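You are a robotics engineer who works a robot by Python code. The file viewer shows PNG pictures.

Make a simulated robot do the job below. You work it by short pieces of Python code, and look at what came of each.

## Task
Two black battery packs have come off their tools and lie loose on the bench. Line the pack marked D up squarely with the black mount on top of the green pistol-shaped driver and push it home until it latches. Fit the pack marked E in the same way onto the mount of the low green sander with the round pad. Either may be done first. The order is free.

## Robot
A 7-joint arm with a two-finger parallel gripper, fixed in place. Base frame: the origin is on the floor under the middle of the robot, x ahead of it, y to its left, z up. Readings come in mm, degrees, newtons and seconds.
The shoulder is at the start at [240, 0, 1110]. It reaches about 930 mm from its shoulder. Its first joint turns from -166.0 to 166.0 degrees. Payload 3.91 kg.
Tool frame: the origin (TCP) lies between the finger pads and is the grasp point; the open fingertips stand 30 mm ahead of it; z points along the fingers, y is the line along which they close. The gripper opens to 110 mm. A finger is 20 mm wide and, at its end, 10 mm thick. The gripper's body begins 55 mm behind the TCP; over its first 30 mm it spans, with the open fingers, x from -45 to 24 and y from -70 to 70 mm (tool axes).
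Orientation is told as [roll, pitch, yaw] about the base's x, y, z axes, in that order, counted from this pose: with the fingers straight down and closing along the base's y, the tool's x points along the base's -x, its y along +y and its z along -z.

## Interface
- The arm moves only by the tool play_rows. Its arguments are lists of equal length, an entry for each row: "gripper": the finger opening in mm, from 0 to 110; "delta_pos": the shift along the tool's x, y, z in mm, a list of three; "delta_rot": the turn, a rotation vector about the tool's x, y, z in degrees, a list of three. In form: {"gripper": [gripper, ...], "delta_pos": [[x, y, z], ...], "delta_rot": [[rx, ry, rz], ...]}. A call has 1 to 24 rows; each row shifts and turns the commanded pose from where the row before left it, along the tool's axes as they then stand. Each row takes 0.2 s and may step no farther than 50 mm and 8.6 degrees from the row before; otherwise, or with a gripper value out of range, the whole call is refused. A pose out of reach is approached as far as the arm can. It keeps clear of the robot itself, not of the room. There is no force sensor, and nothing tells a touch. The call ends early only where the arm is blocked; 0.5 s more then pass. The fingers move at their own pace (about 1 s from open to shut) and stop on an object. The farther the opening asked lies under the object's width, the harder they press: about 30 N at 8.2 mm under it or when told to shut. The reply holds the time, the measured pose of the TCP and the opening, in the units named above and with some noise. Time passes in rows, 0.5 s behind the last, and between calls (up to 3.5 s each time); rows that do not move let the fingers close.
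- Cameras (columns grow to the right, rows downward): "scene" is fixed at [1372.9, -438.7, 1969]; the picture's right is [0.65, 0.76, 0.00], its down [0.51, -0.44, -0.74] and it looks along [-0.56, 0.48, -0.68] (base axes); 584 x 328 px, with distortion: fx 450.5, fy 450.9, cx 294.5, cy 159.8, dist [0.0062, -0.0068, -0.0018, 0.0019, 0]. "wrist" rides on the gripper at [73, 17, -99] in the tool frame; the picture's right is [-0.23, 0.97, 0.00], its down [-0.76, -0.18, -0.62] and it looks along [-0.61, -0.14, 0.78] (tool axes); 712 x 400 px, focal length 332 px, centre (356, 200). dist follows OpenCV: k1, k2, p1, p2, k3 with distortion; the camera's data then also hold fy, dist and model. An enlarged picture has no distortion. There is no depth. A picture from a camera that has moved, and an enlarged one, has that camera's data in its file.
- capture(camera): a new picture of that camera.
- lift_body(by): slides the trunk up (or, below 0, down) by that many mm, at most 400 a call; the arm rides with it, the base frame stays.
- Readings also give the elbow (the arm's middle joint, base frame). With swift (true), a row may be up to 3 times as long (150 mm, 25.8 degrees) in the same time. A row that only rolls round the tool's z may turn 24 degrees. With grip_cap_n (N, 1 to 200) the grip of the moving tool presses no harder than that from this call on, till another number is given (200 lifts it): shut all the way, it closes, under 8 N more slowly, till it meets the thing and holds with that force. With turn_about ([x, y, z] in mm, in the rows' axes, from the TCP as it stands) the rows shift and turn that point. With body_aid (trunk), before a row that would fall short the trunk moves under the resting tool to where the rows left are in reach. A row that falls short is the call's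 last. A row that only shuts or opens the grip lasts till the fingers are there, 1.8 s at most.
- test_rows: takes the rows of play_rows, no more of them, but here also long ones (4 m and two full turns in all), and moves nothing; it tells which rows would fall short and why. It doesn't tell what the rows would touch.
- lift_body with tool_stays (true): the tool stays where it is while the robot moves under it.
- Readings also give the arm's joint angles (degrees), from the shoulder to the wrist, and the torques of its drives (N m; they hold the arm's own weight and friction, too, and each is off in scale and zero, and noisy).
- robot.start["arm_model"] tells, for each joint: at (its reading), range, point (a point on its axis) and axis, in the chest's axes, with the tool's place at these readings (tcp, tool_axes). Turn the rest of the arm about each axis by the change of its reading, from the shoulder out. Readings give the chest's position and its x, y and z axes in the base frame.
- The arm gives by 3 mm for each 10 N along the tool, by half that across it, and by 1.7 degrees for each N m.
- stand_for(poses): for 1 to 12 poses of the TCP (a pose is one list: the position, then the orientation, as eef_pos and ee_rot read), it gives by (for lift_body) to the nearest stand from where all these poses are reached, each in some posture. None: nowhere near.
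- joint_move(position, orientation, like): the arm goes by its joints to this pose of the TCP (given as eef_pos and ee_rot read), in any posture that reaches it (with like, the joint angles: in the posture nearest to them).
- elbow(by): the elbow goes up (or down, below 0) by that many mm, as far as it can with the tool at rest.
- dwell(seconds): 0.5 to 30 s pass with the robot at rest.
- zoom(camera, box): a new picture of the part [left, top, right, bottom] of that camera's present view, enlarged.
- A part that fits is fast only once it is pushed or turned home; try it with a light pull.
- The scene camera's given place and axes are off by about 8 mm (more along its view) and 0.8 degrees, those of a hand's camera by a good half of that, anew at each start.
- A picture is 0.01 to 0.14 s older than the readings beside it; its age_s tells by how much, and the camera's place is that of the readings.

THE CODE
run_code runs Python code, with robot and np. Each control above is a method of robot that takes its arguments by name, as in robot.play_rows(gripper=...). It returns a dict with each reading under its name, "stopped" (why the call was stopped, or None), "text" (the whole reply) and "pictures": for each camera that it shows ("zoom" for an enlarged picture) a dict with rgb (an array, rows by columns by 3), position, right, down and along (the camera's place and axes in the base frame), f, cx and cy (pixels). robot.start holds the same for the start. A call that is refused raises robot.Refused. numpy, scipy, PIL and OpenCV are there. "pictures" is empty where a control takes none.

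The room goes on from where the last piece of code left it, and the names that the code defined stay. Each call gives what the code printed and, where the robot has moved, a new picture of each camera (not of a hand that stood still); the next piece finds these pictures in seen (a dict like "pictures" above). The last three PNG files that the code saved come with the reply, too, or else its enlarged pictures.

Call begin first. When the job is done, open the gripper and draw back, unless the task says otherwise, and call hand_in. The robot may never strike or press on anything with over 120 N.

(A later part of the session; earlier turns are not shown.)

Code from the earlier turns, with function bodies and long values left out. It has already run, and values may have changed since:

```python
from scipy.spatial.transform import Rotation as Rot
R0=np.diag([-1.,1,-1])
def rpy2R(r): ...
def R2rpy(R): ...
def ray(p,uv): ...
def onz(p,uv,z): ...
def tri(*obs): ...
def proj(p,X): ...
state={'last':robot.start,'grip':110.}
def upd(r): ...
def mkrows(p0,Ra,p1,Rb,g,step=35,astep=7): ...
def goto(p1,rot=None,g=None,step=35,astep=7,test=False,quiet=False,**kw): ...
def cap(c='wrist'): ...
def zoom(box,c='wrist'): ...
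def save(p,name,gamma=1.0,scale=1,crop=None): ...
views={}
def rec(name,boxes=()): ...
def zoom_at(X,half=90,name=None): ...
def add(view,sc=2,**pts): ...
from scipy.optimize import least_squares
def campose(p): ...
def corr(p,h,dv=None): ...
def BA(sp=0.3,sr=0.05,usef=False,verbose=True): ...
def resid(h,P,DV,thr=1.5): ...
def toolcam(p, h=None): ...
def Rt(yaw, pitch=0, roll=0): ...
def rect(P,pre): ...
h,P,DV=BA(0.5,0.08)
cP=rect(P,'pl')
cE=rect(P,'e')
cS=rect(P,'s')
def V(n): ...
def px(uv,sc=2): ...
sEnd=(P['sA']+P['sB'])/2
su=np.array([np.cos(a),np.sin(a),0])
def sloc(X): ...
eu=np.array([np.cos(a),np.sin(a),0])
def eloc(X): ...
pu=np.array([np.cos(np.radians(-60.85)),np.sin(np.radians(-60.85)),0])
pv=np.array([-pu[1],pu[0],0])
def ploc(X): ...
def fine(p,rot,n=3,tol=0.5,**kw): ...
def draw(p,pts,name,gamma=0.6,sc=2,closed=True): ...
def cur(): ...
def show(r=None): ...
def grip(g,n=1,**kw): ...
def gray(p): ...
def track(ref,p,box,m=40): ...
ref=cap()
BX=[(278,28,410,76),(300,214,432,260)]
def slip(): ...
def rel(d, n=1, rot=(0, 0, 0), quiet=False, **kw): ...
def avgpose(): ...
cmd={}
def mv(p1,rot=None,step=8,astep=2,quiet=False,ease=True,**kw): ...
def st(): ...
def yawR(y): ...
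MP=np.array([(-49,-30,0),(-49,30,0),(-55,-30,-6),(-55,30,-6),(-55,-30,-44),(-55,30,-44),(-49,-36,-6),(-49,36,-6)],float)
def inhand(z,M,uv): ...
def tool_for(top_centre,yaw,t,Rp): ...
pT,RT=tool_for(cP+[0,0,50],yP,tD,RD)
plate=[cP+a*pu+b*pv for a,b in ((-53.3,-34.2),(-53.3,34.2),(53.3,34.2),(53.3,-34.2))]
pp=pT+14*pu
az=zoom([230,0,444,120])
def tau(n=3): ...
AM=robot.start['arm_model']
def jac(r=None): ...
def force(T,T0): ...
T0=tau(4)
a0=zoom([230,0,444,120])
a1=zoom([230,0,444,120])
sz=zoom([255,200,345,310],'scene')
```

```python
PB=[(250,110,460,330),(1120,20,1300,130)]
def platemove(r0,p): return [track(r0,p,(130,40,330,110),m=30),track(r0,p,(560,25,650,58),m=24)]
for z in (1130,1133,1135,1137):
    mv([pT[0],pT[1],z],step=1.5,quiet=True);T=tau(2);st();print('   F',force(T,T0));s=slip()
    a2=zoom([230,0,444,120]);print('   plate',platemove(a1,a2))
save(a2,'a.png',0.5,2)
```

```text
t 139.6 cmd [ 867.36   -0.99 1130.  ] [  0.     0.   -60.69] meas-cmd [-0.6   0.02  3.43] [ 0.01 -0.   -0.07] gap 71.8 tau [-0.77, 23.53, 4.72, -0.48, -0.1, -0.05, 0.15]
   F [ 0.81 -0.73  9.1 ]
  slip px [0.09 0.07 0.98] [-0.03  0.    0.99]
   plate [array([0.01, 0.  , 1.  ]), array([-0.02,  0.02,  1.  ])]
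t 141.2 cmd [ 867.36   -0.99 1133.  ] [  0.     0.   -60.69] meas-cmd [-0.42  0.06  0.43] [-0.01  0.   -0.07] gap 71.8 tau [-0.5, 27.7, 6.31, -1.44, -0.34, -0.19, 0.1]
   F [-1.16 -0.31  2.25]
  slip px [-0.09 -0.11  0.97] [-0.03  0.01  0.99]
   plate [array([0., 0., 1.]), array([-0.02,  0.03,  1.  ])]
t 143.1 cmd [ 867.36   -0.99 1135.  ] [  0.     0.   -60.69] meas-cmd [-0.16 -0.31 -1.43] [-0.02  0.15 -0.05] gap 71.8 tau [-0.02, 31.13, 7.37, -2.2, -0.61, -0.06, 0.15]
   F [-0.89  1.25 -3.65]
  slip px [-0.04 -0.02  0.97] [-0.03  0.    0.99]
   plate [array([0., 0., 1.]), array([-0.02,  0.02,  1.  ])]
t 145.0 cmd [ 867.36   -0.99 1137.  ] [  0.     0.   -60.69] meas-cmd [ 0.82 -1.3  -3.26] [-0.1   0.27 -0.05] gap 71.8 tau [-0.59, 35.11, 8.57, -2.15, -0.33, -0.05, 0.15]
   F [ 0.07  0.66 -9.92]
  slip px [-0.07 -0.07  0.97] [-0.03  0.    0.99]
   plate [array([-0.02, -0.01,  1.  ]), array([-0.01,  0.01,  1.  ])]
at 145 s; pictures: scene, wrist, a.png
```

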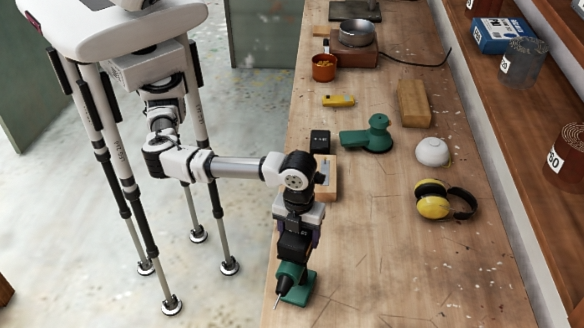

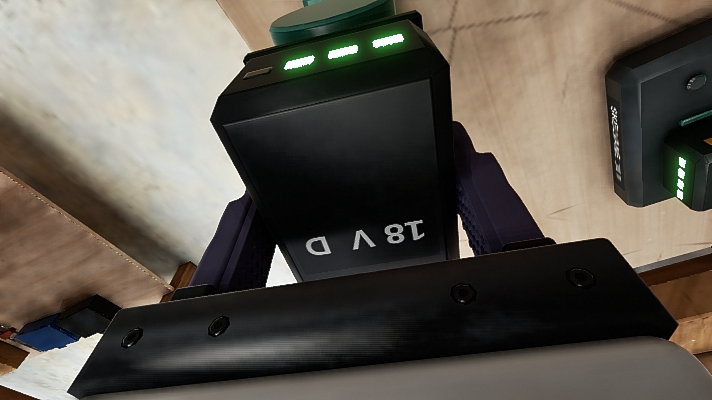

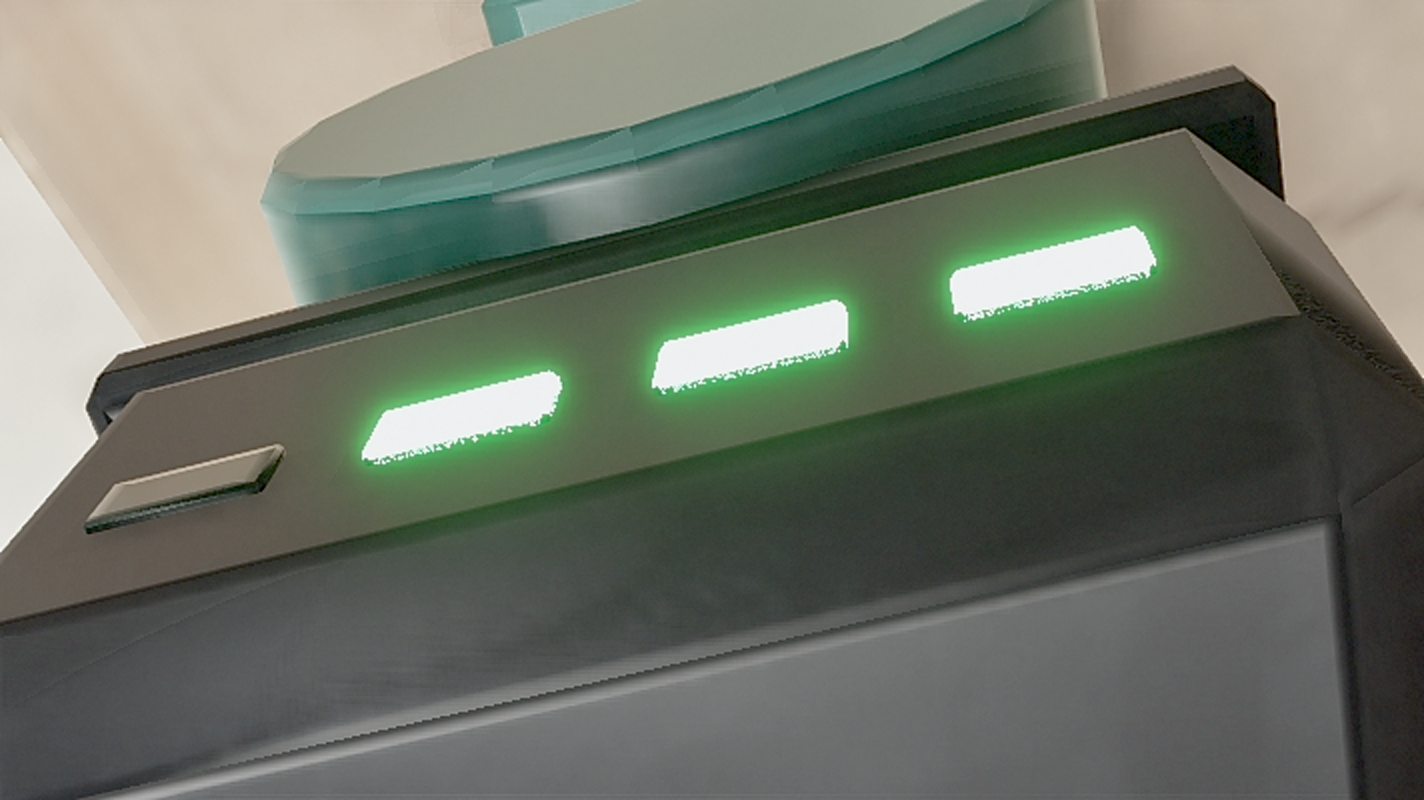

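```python
mv([pT[0],pT[1],1132.3],step=1.2)
upd(robot.dwell(seconds=0.5))
grip(82);grip(100)
mv([pT[0],pT[1],1205],step=12)
upd(robot.dwell(seconds=0.5))
z=zoom_at(cP+[0,0,50],130,'dfin');draw(corr(z,h),[([cP+a*pu+b*pv+[0,0,50] for a,b in ((-49,-30),(-49,30),(49,30),(49,-30))],(255,0,0))],'a.png',0.5)
sz=zoom([255,200,345,310],'scene');save(sz,'c.png',0.6,2)
```

```text
t 146.4 cmd [ 867.36   -0.99 1132.3 ] [  0.     0.   -60.69] meas-cmd [-0.17  0.59  0.76] [-0.01  0.02  0.06] gap 71.8 tau [-0.37, 26.13, 5.51, -1.77, -0.65, -0.16, 0.18]
t 147.7 pos [866.4, -1.6, 1131.7] campos [ 866.2    -1.46 1132.56] [ -0.09   0.03 -60.67] gap 81.6 
  q [32.5, 104.9, -83.6, 62.4, -79.4, 102.4, -87.5] tau [-1.0, 25.92, 5.44, -1.08, -0.16, -0.08, 0.16]
t 148.5 pos [866.4, -1.7, 1131.6] campos [ 866.21   -1.46 1132.45] [ -0.09   0.03 -60.67] gap 99.8 
  q [32.5, 104.9, -83.6, 62.4, -79.4, 102.3, -87.5] tau [-0.42, 25.55, 5.61, -1.11, -0.14, -0.11, 0.17]
t 150.6 cmd [ 867.36   -0.99 1205.  ] [  0.     0.   -60.69] meas-cmd [-0.63 -0.48 -0.19] [ 0.01  0.06 -0.01] gap 99.8 tau [-0.39, 26.07, 4.7, -1.06, -0.17, -0.07, 0.08]
at 151 s; pictures: scene, wrist, a.png, c.png
```

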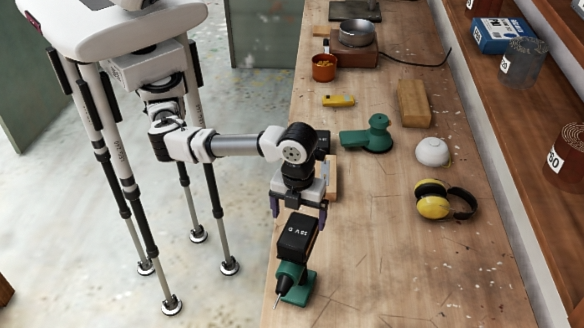

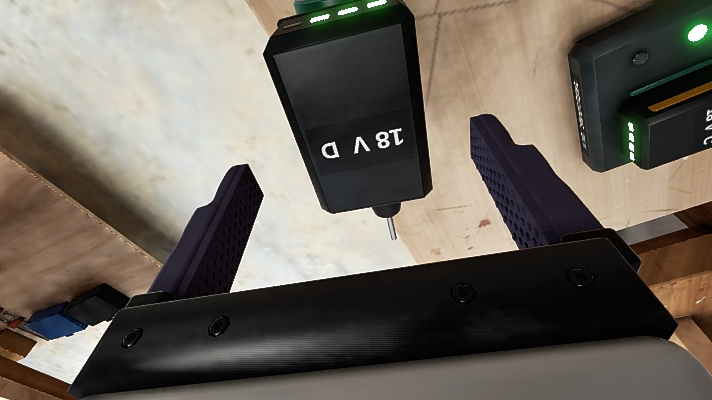

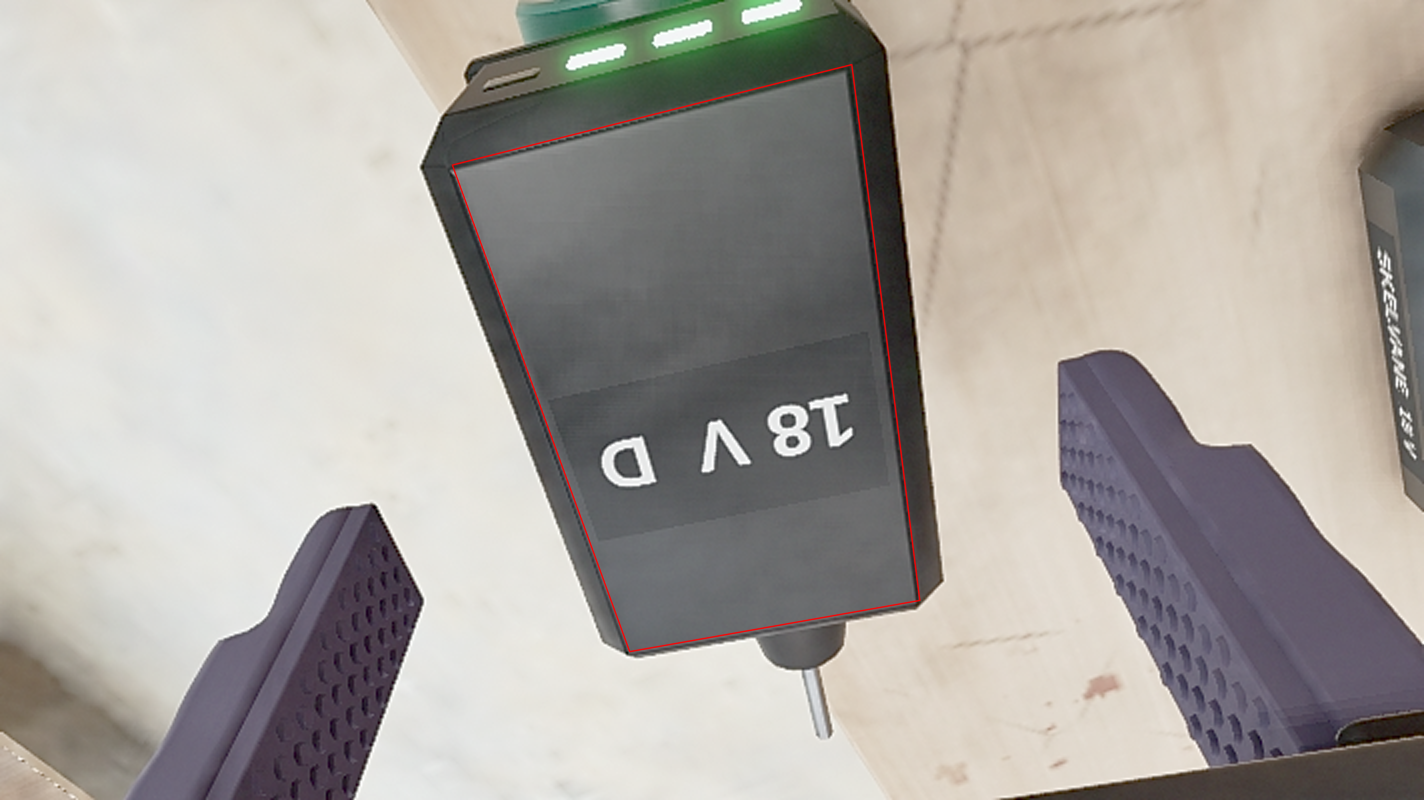

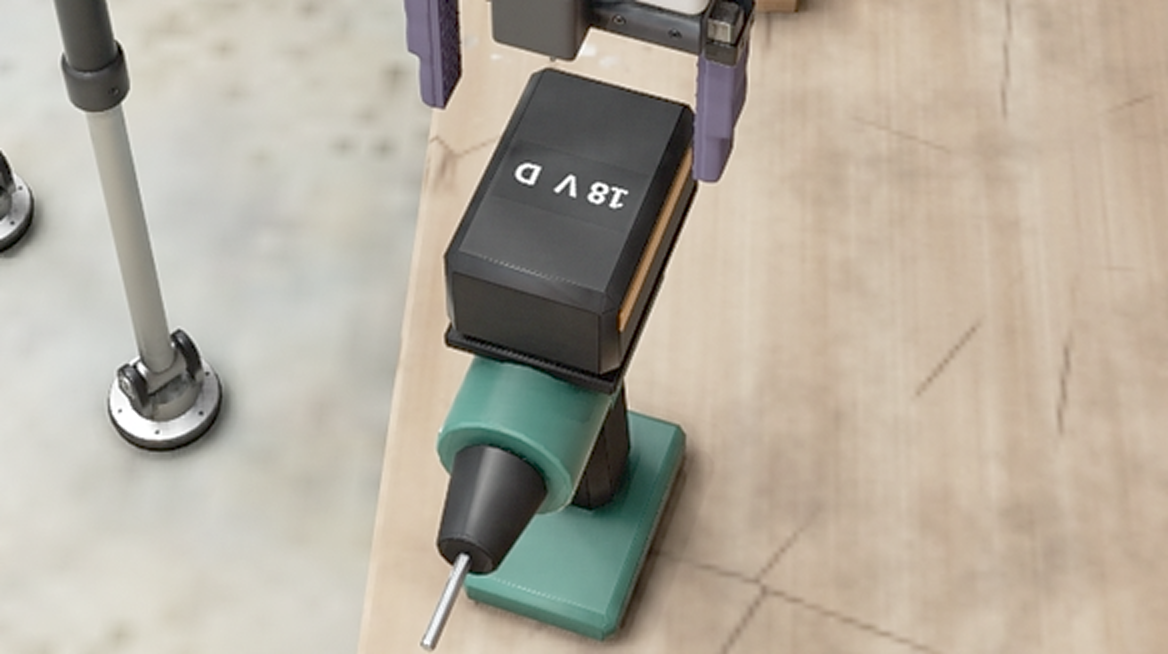

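```python
axisS=sEnd+129.5*su
def fitcirc(ob,r0,z0):
    def f(x):
        return [np.linalg.norm((onz(V(v),px(uv),x[1])-axisS)[:2])-x[0] for v,l in ob.items() for uv in l]
    s=least_squares(f,[r0,z0]);return s.x,np.round(s.fun,1)
print('neck base',fitcirc({'s1_z0':[(846,668),(905,608),(960,594),(1025,612),(1060,660)],'s3_z0':[(245,460),(320,423),(400,445),(460,520),(466,560)]},30,965))
print('head rim',fitcirc({'s1_z0':[(826,790),(870,715),(950,672),(1020,659),(1090,680),(1137,745)],'s3_z0':[(135,540),(190,483),(250,470),(350,490),(430,545),(465,620)]},38,1000))
print('head top',fitcirc({'s1_z0':[(885,798),(980,745),(1040,738),(1110,780)],'s3_z0':[(135,600),(190,555),(255,546),(330,570)]},34,1015))
save(views['t1'],'a.png',0.7,4,crop=(350,0,690,210))
mv([800,110,1210],step=30)
mv([520,400,1150],[0,0,-45.2],step=30,astep=5)
```

```text
neck base (array([ 29.34, 959.03]), array([-0. ,  0. ,  0. , -0.7, -0. ,  0.2,  0.4,  0.3, -0.5,  0.3]))
head rim (array([ 37.74, 999.74]), array([ 0. , -1.1, -1.1,  0.4, -0. , -0.4, -0.1,  0.1,  0.1,  0.5,  1.2,  0.4]))
head top (array([  29.59, 1017.58]), array([ 0.2, -0.7,  0.4, -1.1,  0.6, -0.2,  0.4,  0.4]))
t 152.9 cmd [ 800.  110. 1210.] [  0.     0.   -60.69] meas-cmd [-0.81 -0.33 -0.38] [ 0.   -0.09  0.11] gap 99.8 tau [-0.06, 22.43, 6.03, -2.45, -0.06, -0.15, 0.1]
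t 156.6 cmd [ 520.  400. 1150.] [  0.    0.  -45.2] meas-cmd [-1.75 -0.34 -0.63] [-0.08 -0.33 -0.17] gap 99.8 tau [-0.56, 18.38, 6.41, -3.9, -0.08, -0.05, 0.1]
at 157 s; pictures: scene, wrist, a.png
```

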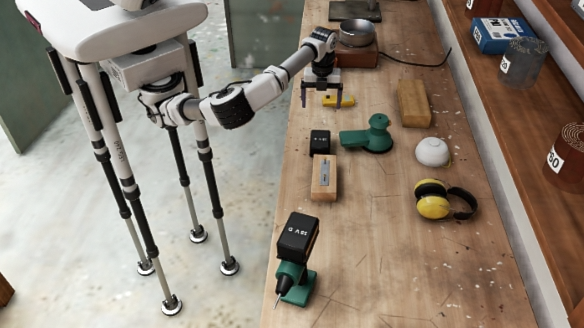

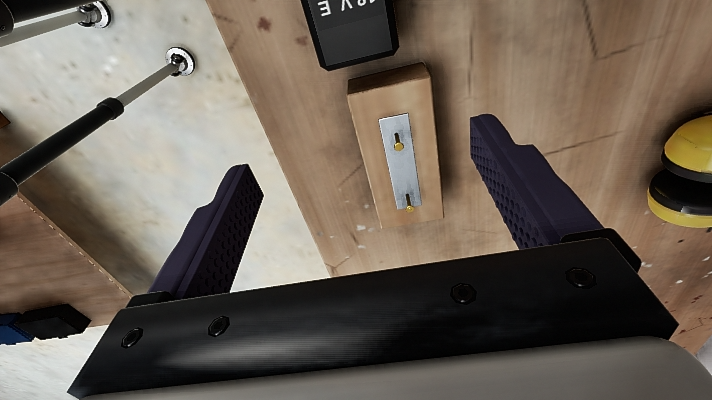

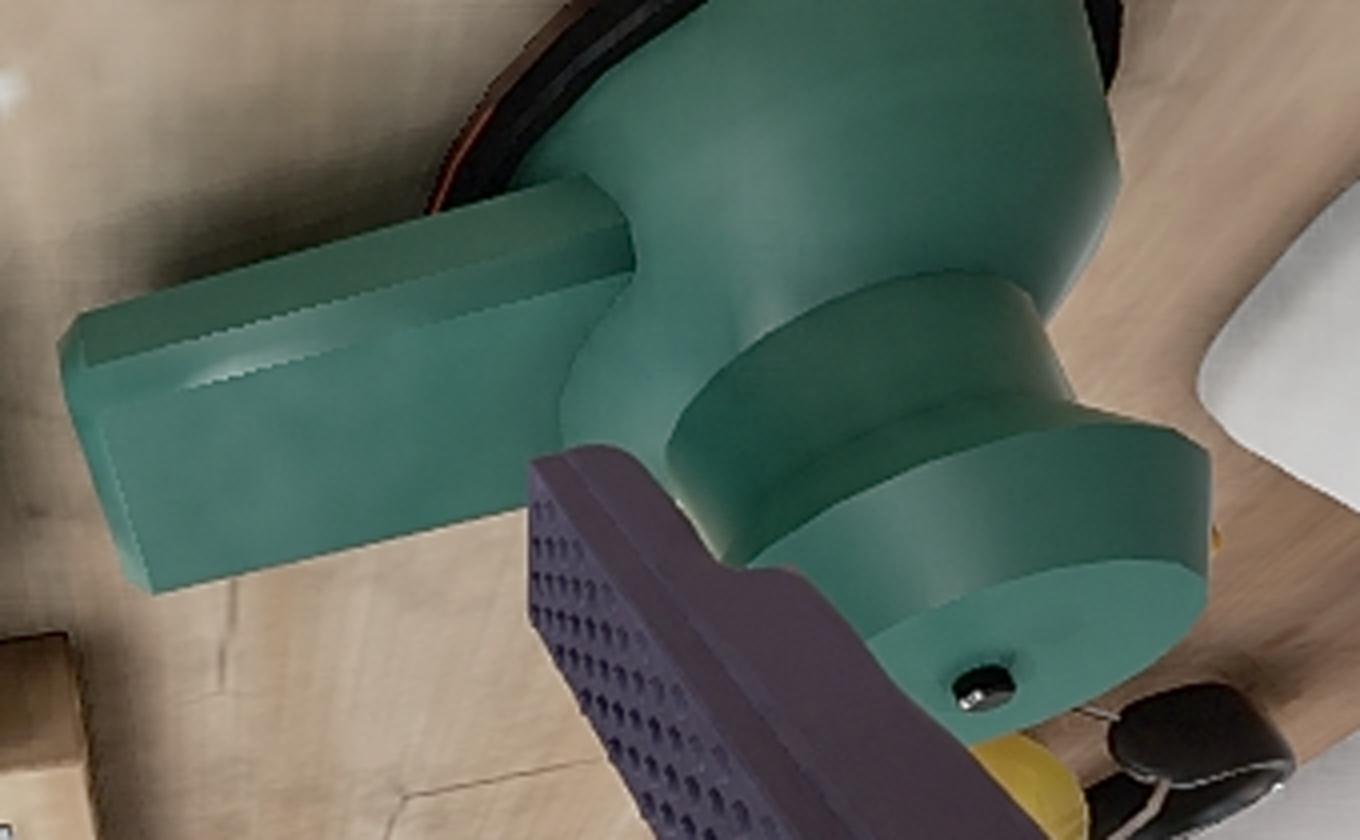

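```python
yE=-45.2
gE=cE+18*eu;gE[2]=935.5
state['grip']=92
mv([gE[0],gE[1],1060],[0,0,yE],step=25)
mv([gE[0],gE[1],1000],[0,0,yE],step=15)
upd(robot.dwell(seconds=0.5));st()
p=cap();draw(corr(p,h),[([P['e'+k] for k in 'ABCD'],(255,0,0))],'a.png')
```

```text
t 158.2 cmd [ 499.07  420.22 1060.  ] [  0.    0.  -45.2] meas-cmd [-1.27 -0.09 -1.35] [-0.01 -0.36 -0.2 ] gap 91.8 tau [-0.53, 18.77, 6.3, -3.13, -0.21, -0.16, 0.07]
t 159.9 cmd [ 499.07  420.22 1000.  ] [  0.    0.  -45.2] meas-cmd [-1.03 -0.32 -1.28] [-0.04 -0.37 -0.13] gap 91.8 tau [-0.79, 19.22, 6.76, -1.62, -0.21, -0.22, 0.11]
t 160.4 cmd [ 499.07  420.22 1000.  ] [  0.    0.  -45.2] meas-cmd [-1.04 -0.38 -1.23] [-0.05 -0.37 -0.13] gap 91.8 tau [-0.58, 19.88, 6.48, -1.91, -0.15, -0.13, 0.15]
at 160 s; pictures: scene, wrist, a.png
```

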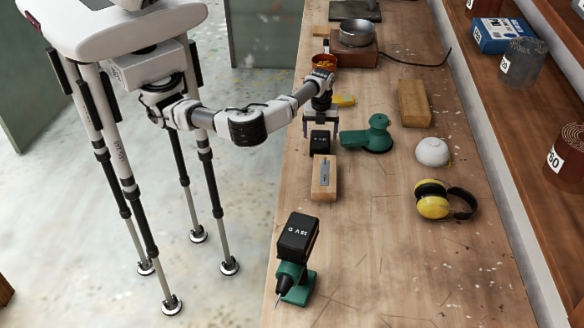

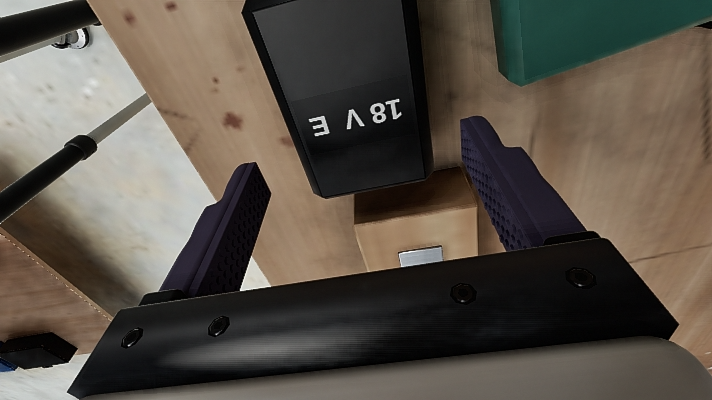

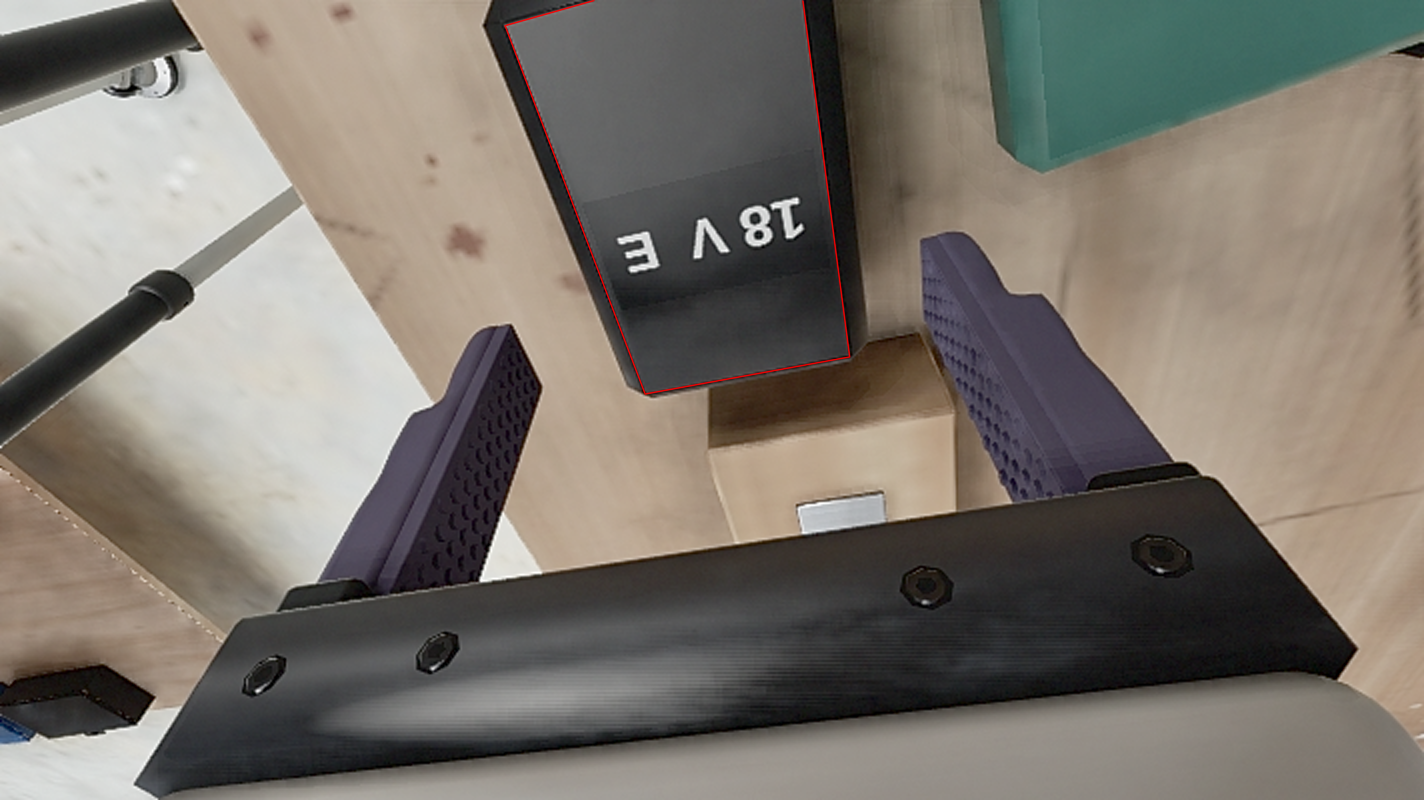

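```python
cmd['p']=cmd['p']+np.array([-1.1,-0.25,-1.1]);cmd['R']=rpy2R(R2rpy(cmd['R'])+[-0.03,-0.36,-0.15])
mv([gE[0],gE[1],975],[0,0,yE],step=10)
mv(gE,[0,0,yE],step=8)
grip(78);grip(0);upd(robot.dwell(seconds=1));st()
ref=cap();save(ref,'a.png',0.5,2)
```

```text
t 161.9 cmd [499.07 420.22 975.  ] [  0.    0.  -45.2] meas-cmd [ 0.4  -1.25 -0.62] [-0.05  0.22  0.37] gap 91.8 tau [0.1, 19.38, 6.47, -1.16, -0.26, -0.16, 0.18]
t 163.7 cmd [499.07 420.22 935.5 ] [  0.    0.  -45.2] meas-cmd [0.52 0.86 1.34] [-0.12  0.15  0.35] gap 91.8 tau [-0.72, 19.38, 6.45, -1.3, -0.16, -0.16, 0.11]
t 164.5 pos [498.6, 419.1, 936.3] campos [497.48 419.83 935.03] [ -0.09   0.2  -44.94] gap 78.0 
  q [-6.8, 99.6, -99.9, 105.2, -83.0, 77.9, -24.7] tau [-0.75, 20.35, 6.75, -0.93, -0.16, -0.11, 0.14]
t 165.9 pos [498.7, 419.1, 936.3] campos [497.58 419.72 935.11] [ -0.03   0.2  -44.91] gap 71.7 
  q [-6.7, 99.6, -99.9, 105.3, -83.1, 77.8, -24.7] tau [-1.18, 19.9, 6.92, -1.57, 0.03, 0.03, 0.13]
t 166.9 cmd [499.07 420.22 935.5 ] [  0.    0.  -45.2] meas-cmd [-0.86 -0.8   0.22] [-0.02  0.19  0.27] gap 71.7 tau [-1.29, 20.64, 6.5, -1.37, -0.06, 0.08, 0.07]
at 167 s; pictures: scene, wrist, a.png
```

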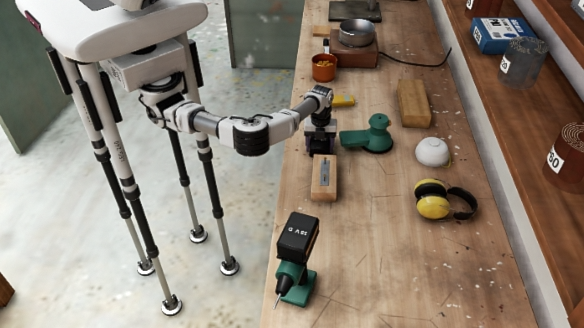

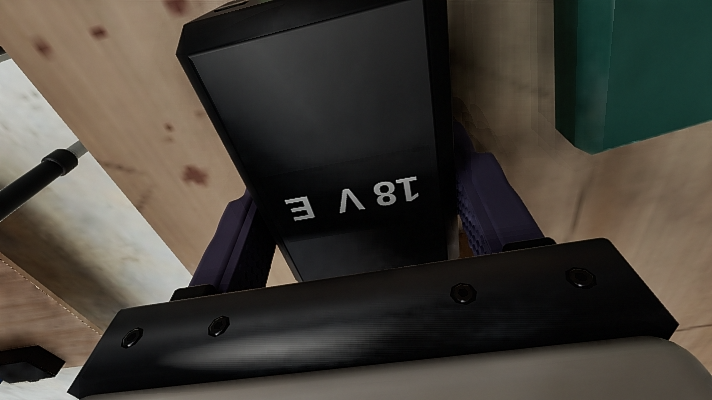

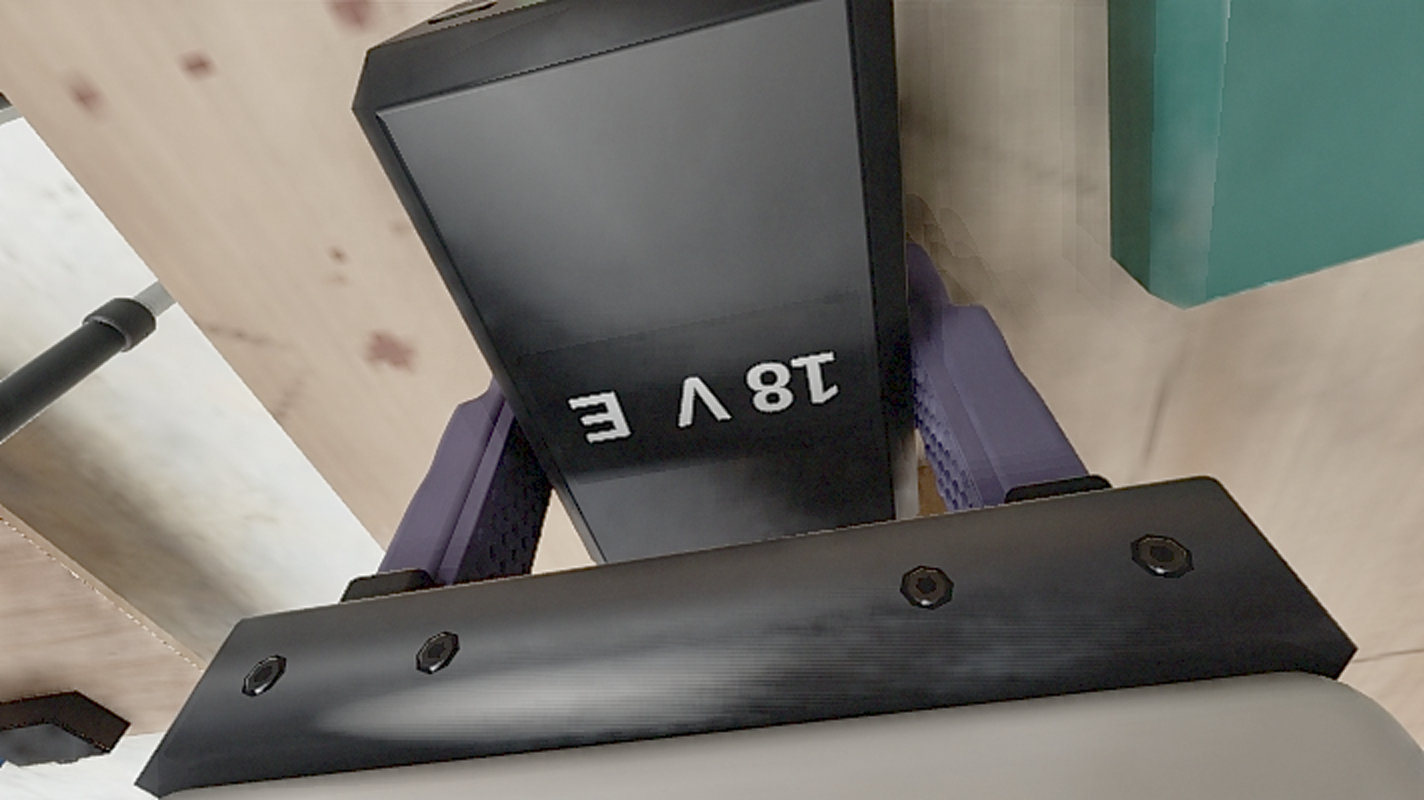

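```python
BX=[(186,40,250,70),(280,170,424,226)]
ok=True
for z in (943,955,975,995,1012):
    r=mv([gE[0],gE[1],z],step=4);r=upd(robot.dwell(seconds=0.5));s=slip()
    if r['finger_gap']<70 or abs(track(ref,s,BX[1])[1])>1.5: print('slipping');ok=False;break
hzE=zoom([165,0,470,250]);save(hzE,'a.png',0.5,2)
```

```text
t 167.8 cmd [499.07 420.22 943.  ] [  0.    0.  -45.2] meas-cmd [-0.6  -0.43 -1.01] [-0.09  0.09  0.33] gap 71.7 tau [-0.42, 22.4, 8.67, -1.75, -0.02, -0.13, 0.03]
  slip px [ 0.01 -0.01  1.  ] [-0.01 -0.    1.  ]
t 169.6 cmd [499.07 420.22 955.  ] [  0.    0.  -45.2] meas-cmd [ 0.78 -0.18  0.69] [-0.05  0.06  0.33] gap 71.7 tau [-0.18, 21.67, 8.32, -1.88, -0.02, -0.11, 0.07]
  slip px [-0.07  0.01  1.  ] [-0.03 -0.01  1.  ]
t 171.9 cmd [499.07 420.22 975.  ] [  0.    0.  -45.2] meas-cmd [ 0.64 -1.53  1.72] [-0.    0.06  0.33] gap 71.7 tau [-0.42, 21.15, 7.94, -2.39, -0.14, -0.19, 0.13]
  slip px [-0.07 -0.03  1.  ] [-0.05 -0.02  1.  ]
t 173.9 cmd [499.07 420.22 995.  ] [  0.    0.  -45.2] meas-cmd [ 1.52 -0.38  0.17] [0.02 0.1  0.29] gap 71.7 tau [-0.6, 21.56, 8.03, -2.26, -0.04, -0.12, 0.1]
  slip px [-0.05 -0.02  1.  ] [-0.06 -0.04  1.  ]
t 176.0 cmd [ 499.07  420.22 1012.  ] [  0.    0.  -45.2] meas-cmd [ 0.67 -1.34 -0.02] [-0.08  0.1   0.3 ] gap 71.7 tau [-1.14, 21.9, 8.06, -2.51, -0.06, -0.15, 0.18]
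  slip px [-0.13 -0.05  1.  ] [-0.07 -0.04  1.  ]
at 177 s; pictures: scene, wrist, a.png
```

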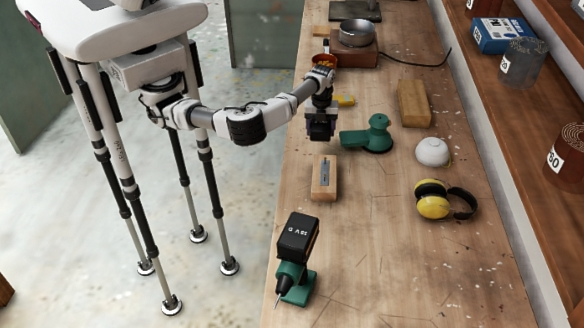

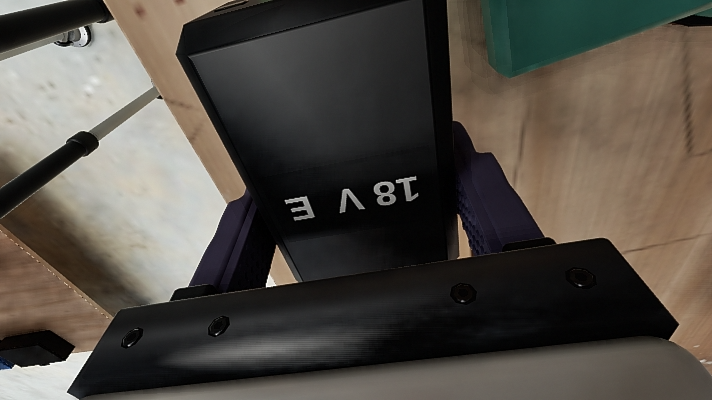

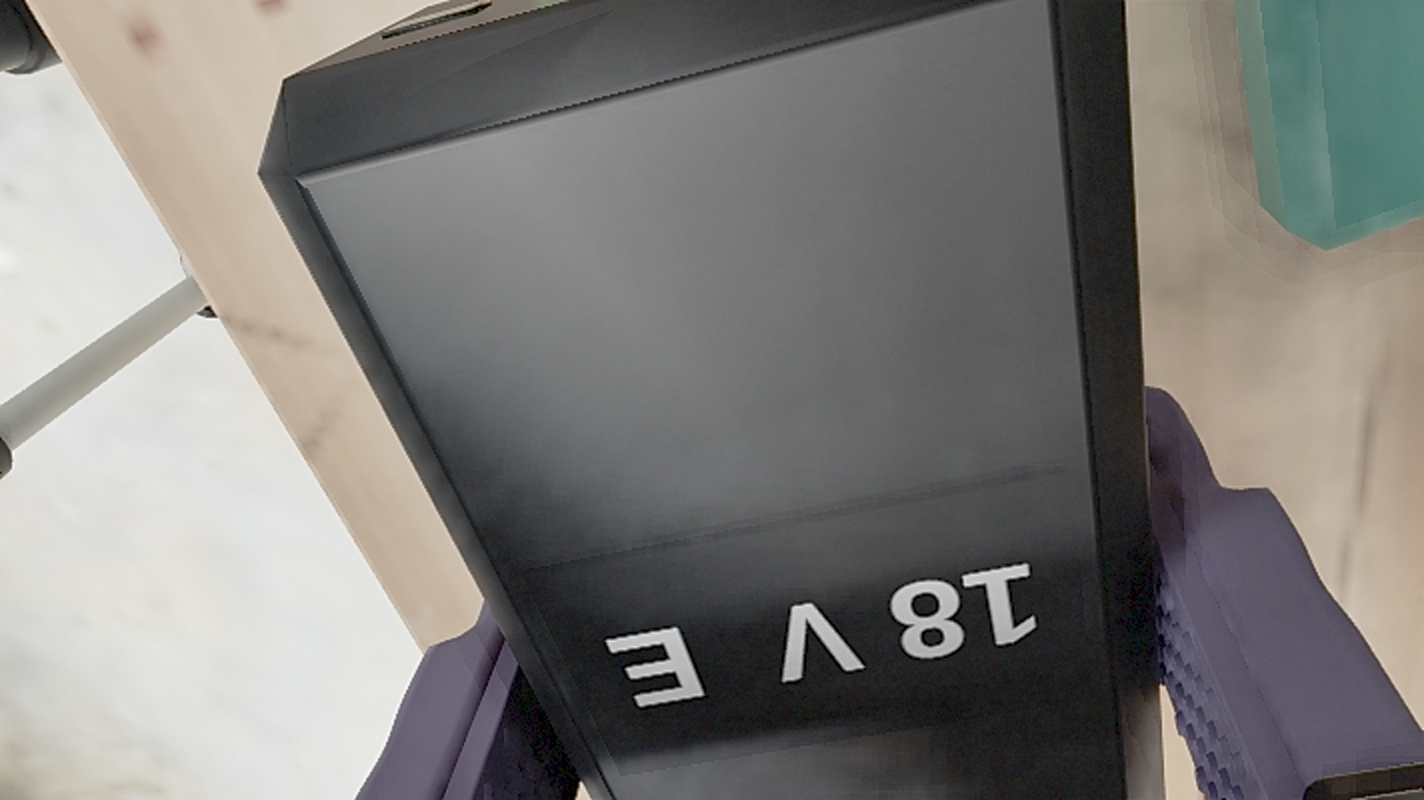

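```python
txtE=[yawR(-45.2).T@(onz(V('t2_z0'),px(uv),cE[2])-cE) for uv in ((574,336),(408,406),(363,365),(465,351))]
tE,RE=inhand(hzE,np.vstack([MP[[0,2,6]],txtE]),[(298,179),(284,80),(258,174),(1029,564),(706,696),(606,639),(802,604)])
cmd['p']=cmd['p']+np.array([0.4,-0.7,0.2]);cmd['R']=rpy2R(R2rpy(cmd['R'])+[-0.04,0.09,0.3])
yS=53.05
su=np.array([np.cos(np.radians(yS)),np.sin(np.radians(yS)),0]);sv=np.array([-su[1],su[0],0])
def seat(d,dz=0): # pack centre d mm from the sander's axis
    c=axisS-d*su;c=np.array([c[0],c[1],cS[2]+50+dz])
    p,R=tool_for(c,yS,tE,RE);return p,rpy2R([0,0,R2rpy(R)[2]])
print(axisS,seat(100)[0],R2rpy(seat(100)[1]))
p1,R1=seat(195);p1[2]=1012;print(p1,cmd['p'])
mv(p1,R1,step=6,astep=3.5);slip()
```

```text
in hand [ 17.22   0.23 -14.18   0.24  -0.13   0.69] res [-1.28 -0.27  0.88  0.14  0.37  0.4  -0.14 -0.06 -1.28 -1.49 -0.68  0.98  2.09  0.18]
[603.01 607.07 944.39] [553.2  540.91 980.34] [ 0.    0.   53.74]
[ 496.09  464.99 1012.  ] [ 499.47  419.52 1012.2 ]
t 183.5 cmd [ 496.09  464.99 1012.  ] [ 0.    0.   53.74] meas-cmd [-0.22  1.5  -0.57] [ 0.24 -0.13 -0.22] gap 71.8 tau [-0.61, 22.87, 8.28, -0.99, -0.15, -0.12, 0.12]
  slip px [-0.39 -0.25  0.8 ] [-0.11 -0.05  0.99]
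at 184 s; pictures: scene, wrist
```

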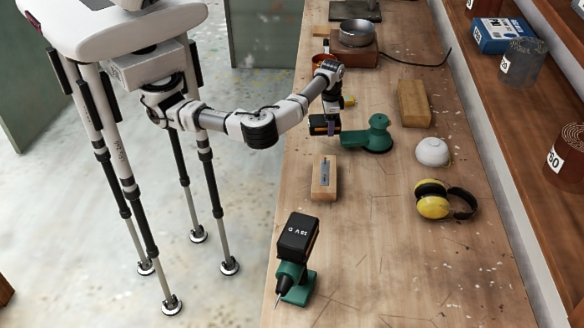

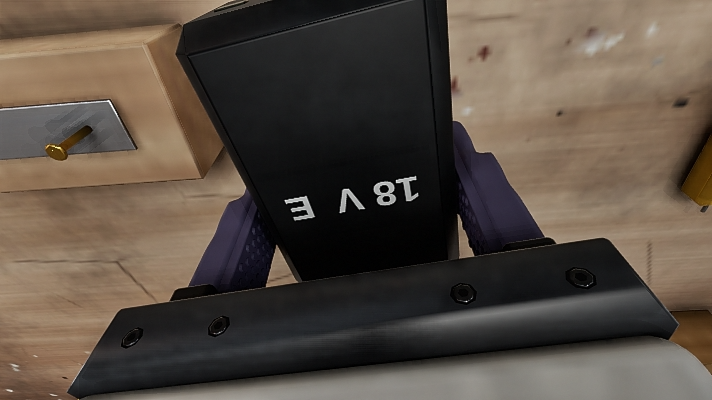

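```python
RE=Rot.from_euler('z',0.25,degrees=True).as_matrix()@R0;tE=np.array([17.2,0.15,-14.2])
p2,R2=seat(115);mv([p2[0],p2[1],1012],R2,step=7);slip()
mv(p2+[0,0,7],R2,step=4);upd(robot.dwell(seconds=0.5));st();slip()
sz=zoom([300,95,400,165],'scene');save(sz,'a.png',0.6,2);szE0=sz
```

```text
t 186.6 cmd [ 544.28  528.87 1012.  ] [ 0.   0.  53.3] meas-cmd [-0.1   1.81 -0.21] [ 0.31 -0.08  0.12] gap 71.7 tau [-0.43, 27.14, 7.57, -0.87, -0.19, 0.0, 0.11]
  slip px [-0.27 -0.21  0.63] [-0.11 -0.06  0.99]
t 188.7 cmd [544.28 528.87 987.37] [ 0.   0.  53.3] meas-cmd [1.09 1.33 0.43] [ 0.32 -0.09  0.12] gap 71.7 tau [-0.34, 27.8, 7.76, -0.74, -0.17, -0.1, 0.13]
t 189.2 cmd [544.28 528.87 987.37] [ 0.   0.  53.3] meas-cmd [1.01 1.41 0.71] [ 0.32 -0.16  0.12] gap 71.7 tau [-0.36, 27.94, 7.85, -0.68, -0.07, -0.08, 0.15]
  slip px [-0.31 -0.22  0.67] [-0.11 -0.06  0.99]
at 189 s; pictures: scene, wrist, a.png
```

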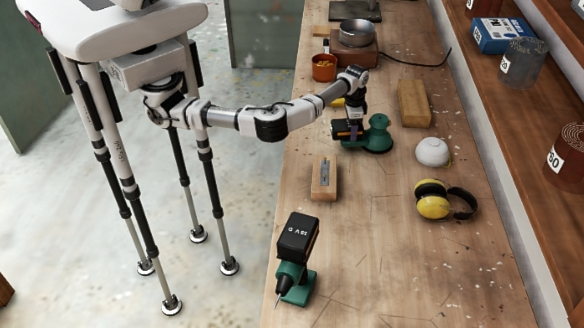

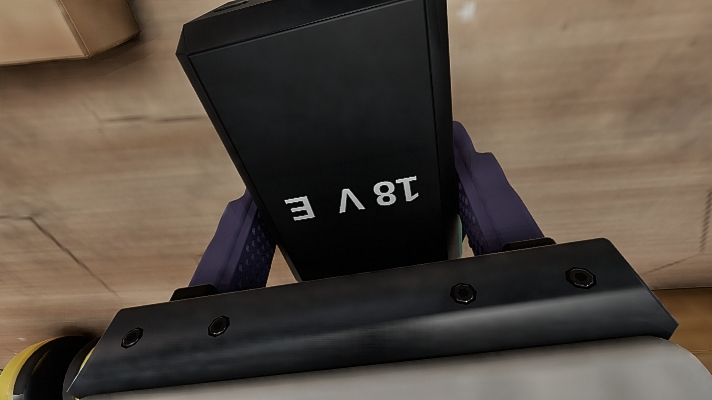

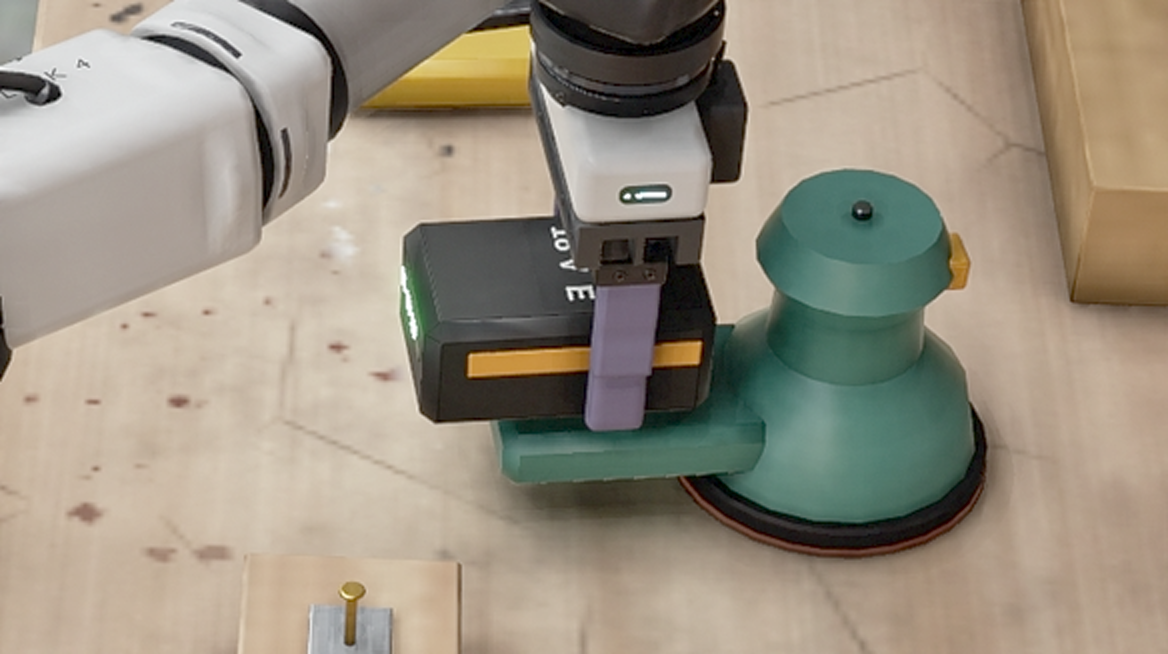

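```python
cmd['p']=cmd['p']+np.array([0.4,1.4,0.2]);cmd['R']=rpy2R(R2rpy(cmd['R'])+[0.3,-0.1,0.1])
def sander_move():
    s=zoom([300,95,400,165],'scene');return s,track(szE0,s,(415,90,490,150),m=20),track(szE0,s,(400,235,498,282),m=20)
mv(seat(112,4.5)[0],R2,step=2);T0=tau(4)
for d in (107,103,100):
    mv(seat(d,4.5)[0],R2,step=2,quiet=True);T=tau(2);st();F=force(T,T0);s,m1,m2=sander_move();print('   F',F@su,F@sv,F[2],'sander',m1,m2);slip()
    if abs(F@su)>5 or np.abs(m1[:2]).max()>0.7: break
save(s,'a.png',0.6,2)
```

```text
t 189.8 cmd [546.08 531.27 984.87] [ 0.   0.  53.3] meas-cmd [ 0.4   0.41 -0.04] [-0.18  0.25 -0.42] gap 71.7 tau [-0.19, 27.48, 7.83, -0.53, -0.23, -0.13, 0.16]
t 193.9 cmd [549.09 535.26 984.87] [ 0.   0.  53.3] meas-cmd [-0.42  0.02  0.36] [-0.17  0.3  -0.41] gap 71.7 tau [-0.74, 27.81, 7.46, -1.29, -0.14, -0.08, 0.16]
   F -0.308783653154614 0.08710873725496261 -0.21897783513719726 sander [-0.   -0.01  1.  ] [-0.  0.  1.]
  slip px [ 2.48 -0.85  0.65] [-0.12 -0.08  0.99]
t 196.2 cmd [551.49 538.46 984.87] [ 0.   0.  53.3] meas-cmd [ 0.86 -0.31  0.21] [-0.15  0.25 -0.43] gap 71.7 tau [-0.47, 27.91, 7.34, -0.56, -0.14, -0.06, 0.17]
   F 0.5393844328261249 0.44845051396313007 -0.6807109964179701 sander [-0.   -0.01  1.  ] [-0.01  0.01  1.  ]
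  slip px [ 2.51 -1.05  0.66] [-0.13 -0.09  0.98]
t 197.9 cmd [553.3  540.86 984.87] [ 0.   0.  53.3] meas-cmd [-0.11 -1.04  0.79] [-0.16  0.23 -0.41] gap 71.7 tau [-0.55, 28.32, 7.38, -0.85, -0.08, 0.0, 0.13]
   F 0.6665031175464352 0.5049934542559413 -1.2070624158143408 sander [ 0.01 -0.01  1.  ] [-0.02  0.01  1.  ]
  slip px [ 2.43 -0.85  0.66] [-0.13 -0.1   0.98]
at 198 s; pictures: scene, wrist, a.png
```

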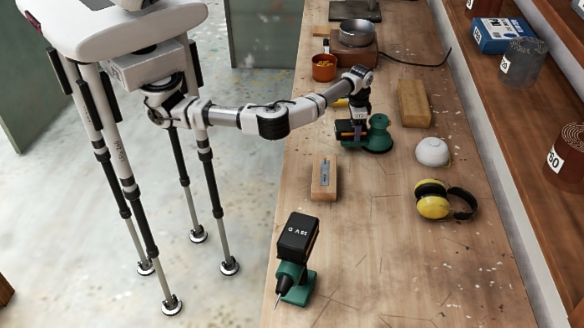

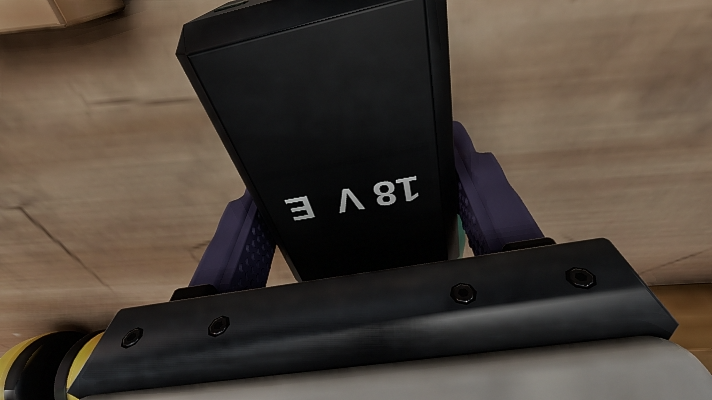

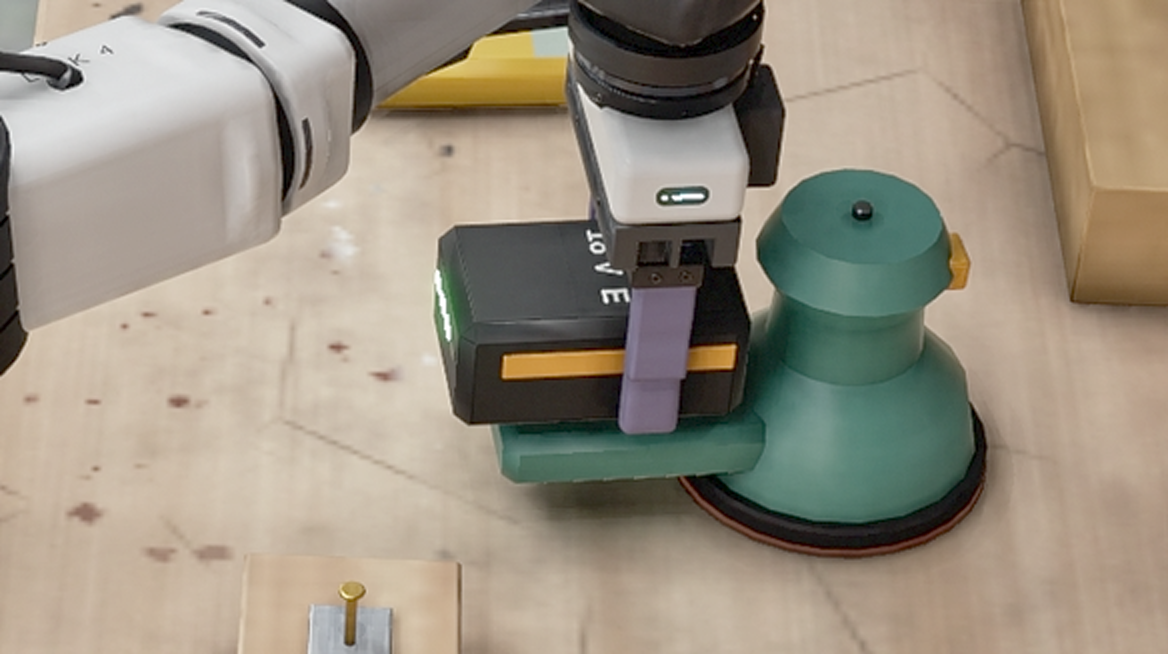

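```python
BX=[(280,170,424,226),(176,10,215,70)]
cmd['R']=rpy2R(R2rpy(cmd['R'])+[-0.1,0.15,-0.25])
d=99
mv(seat(d,4)[0],R2,step=2)
for dz in (2,0.5,-1,-2.5,-4):
    mv(seat(d,dz)[0],R2,step=1.5,quiet=True);T=tau(2);st();F=force(T,T0);s,m1,m2=sander_move();print('   dz',dz,'F',np.array([F@su,F@sv,F[2]]),'sander',m1,m2);slip()
    if abs(F@su)>8 or np.abs(m1[:2]).max()>2.5: break
save(s,'a.png',0.6,2)
```

```text
t 198.4 cmd [553.9  541.65 984.37] [ 0.   0.  53.3] meas-cmd [ 0.15 -0.34  0.72] [-0.2   0.2   0.08] gap 71.7 tau [-0.85, 27.77, 7.4, -1.11, 0.0, 0.01, 0.11]
t 200.0 cmd [553.9  541.65 982.37] [ 0.   0.  53.3] meas-cmd [-0.15  0.72 -0.24] [-0.22  0.12  0.07] gap 71.7 tau [-0.72, 28.3, 7.27, -1.21, -0.18, -0.14, 0.16]
   dz 2 F [-0.38  0.34 -0.47] sander [-0.    0.01  0.99] [-0.02 -0.    1.  ]
  slip px [-0.15 -0.1   0.98] [-0.14 -0.16  0.94]
t 201.4 cmd [553.9  541.65 980.87] [ 0.   0.  53.3] meas-cmd [ 0.13 -0.2   0.13] [-0.18  0.09  0.12] gap 71.7 tau [-0.31, 27.21, 6.96, -1.09, -0.28, -0.08, 0.12]
   dz 0.5 F [-0.46  0.68  0.8 ] sander [ 0. -0.  1.] [-0.01  0.01  1.  ]
  slip px [-0.15 -0.11  0.98] [-0.16 -0.17  0.94]
t 203.0 cmd [553.9  541.65 979.37] [ 0.   0.  53.3] meas-cmd [ 0.08 -0.31  1.46] [-0.25  0.08  0.11] gap 71.9 tau [-0.36, 25.72, 6.43, -2.26, -0.82, -0.67, 0.12]
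   dz -1 F [-5.77 -0.03  5.13] sander [ 0.01 -0.01  1.  ] [0.01 0.02 1.  ]
  slip px [-0.16 -0.11  0.98] [-0.18 -0.18  0.93]
t 204.3 cmd [553.9  541.65 977.87] [ 0.   0.  53.3] meas-cmd [-0.42 -0.42  3.06] [-0.24 -0.1   0.08] gap 71.9 tau [-0.14, 24.43, 5.57, -2.26, -0.83, -0.66, 0.11]
   dz -2.5 F [-5.76  0.08  7.52] sander [0.   0.02 1.  ] [0.01 0.02 1.  ]
  slip px [-0.17 -0.1   0.98] [-0.18 -0.19  0.94]
t 205.6 cmd [553.9  541.65 976.37] [ 0.   0.  53.3] meas-cmd [-0.66 -0.43  4.39] [-0.19 -0.21  0.04] gap 71.9 tau [-0.21, 23.52, 5.47, -2.28, -0.91, -0.7, 0.11]
   dz -4 F [-6.4  -0.18  9.42] sander [0.   0.04 1.  ] [0.   0.02 1.  ]
  slip px [-0.17 -0.1   0.98] [-0.19 -0.19  0.93]
at 206 s; pictures: scene, wrist, a.png
```

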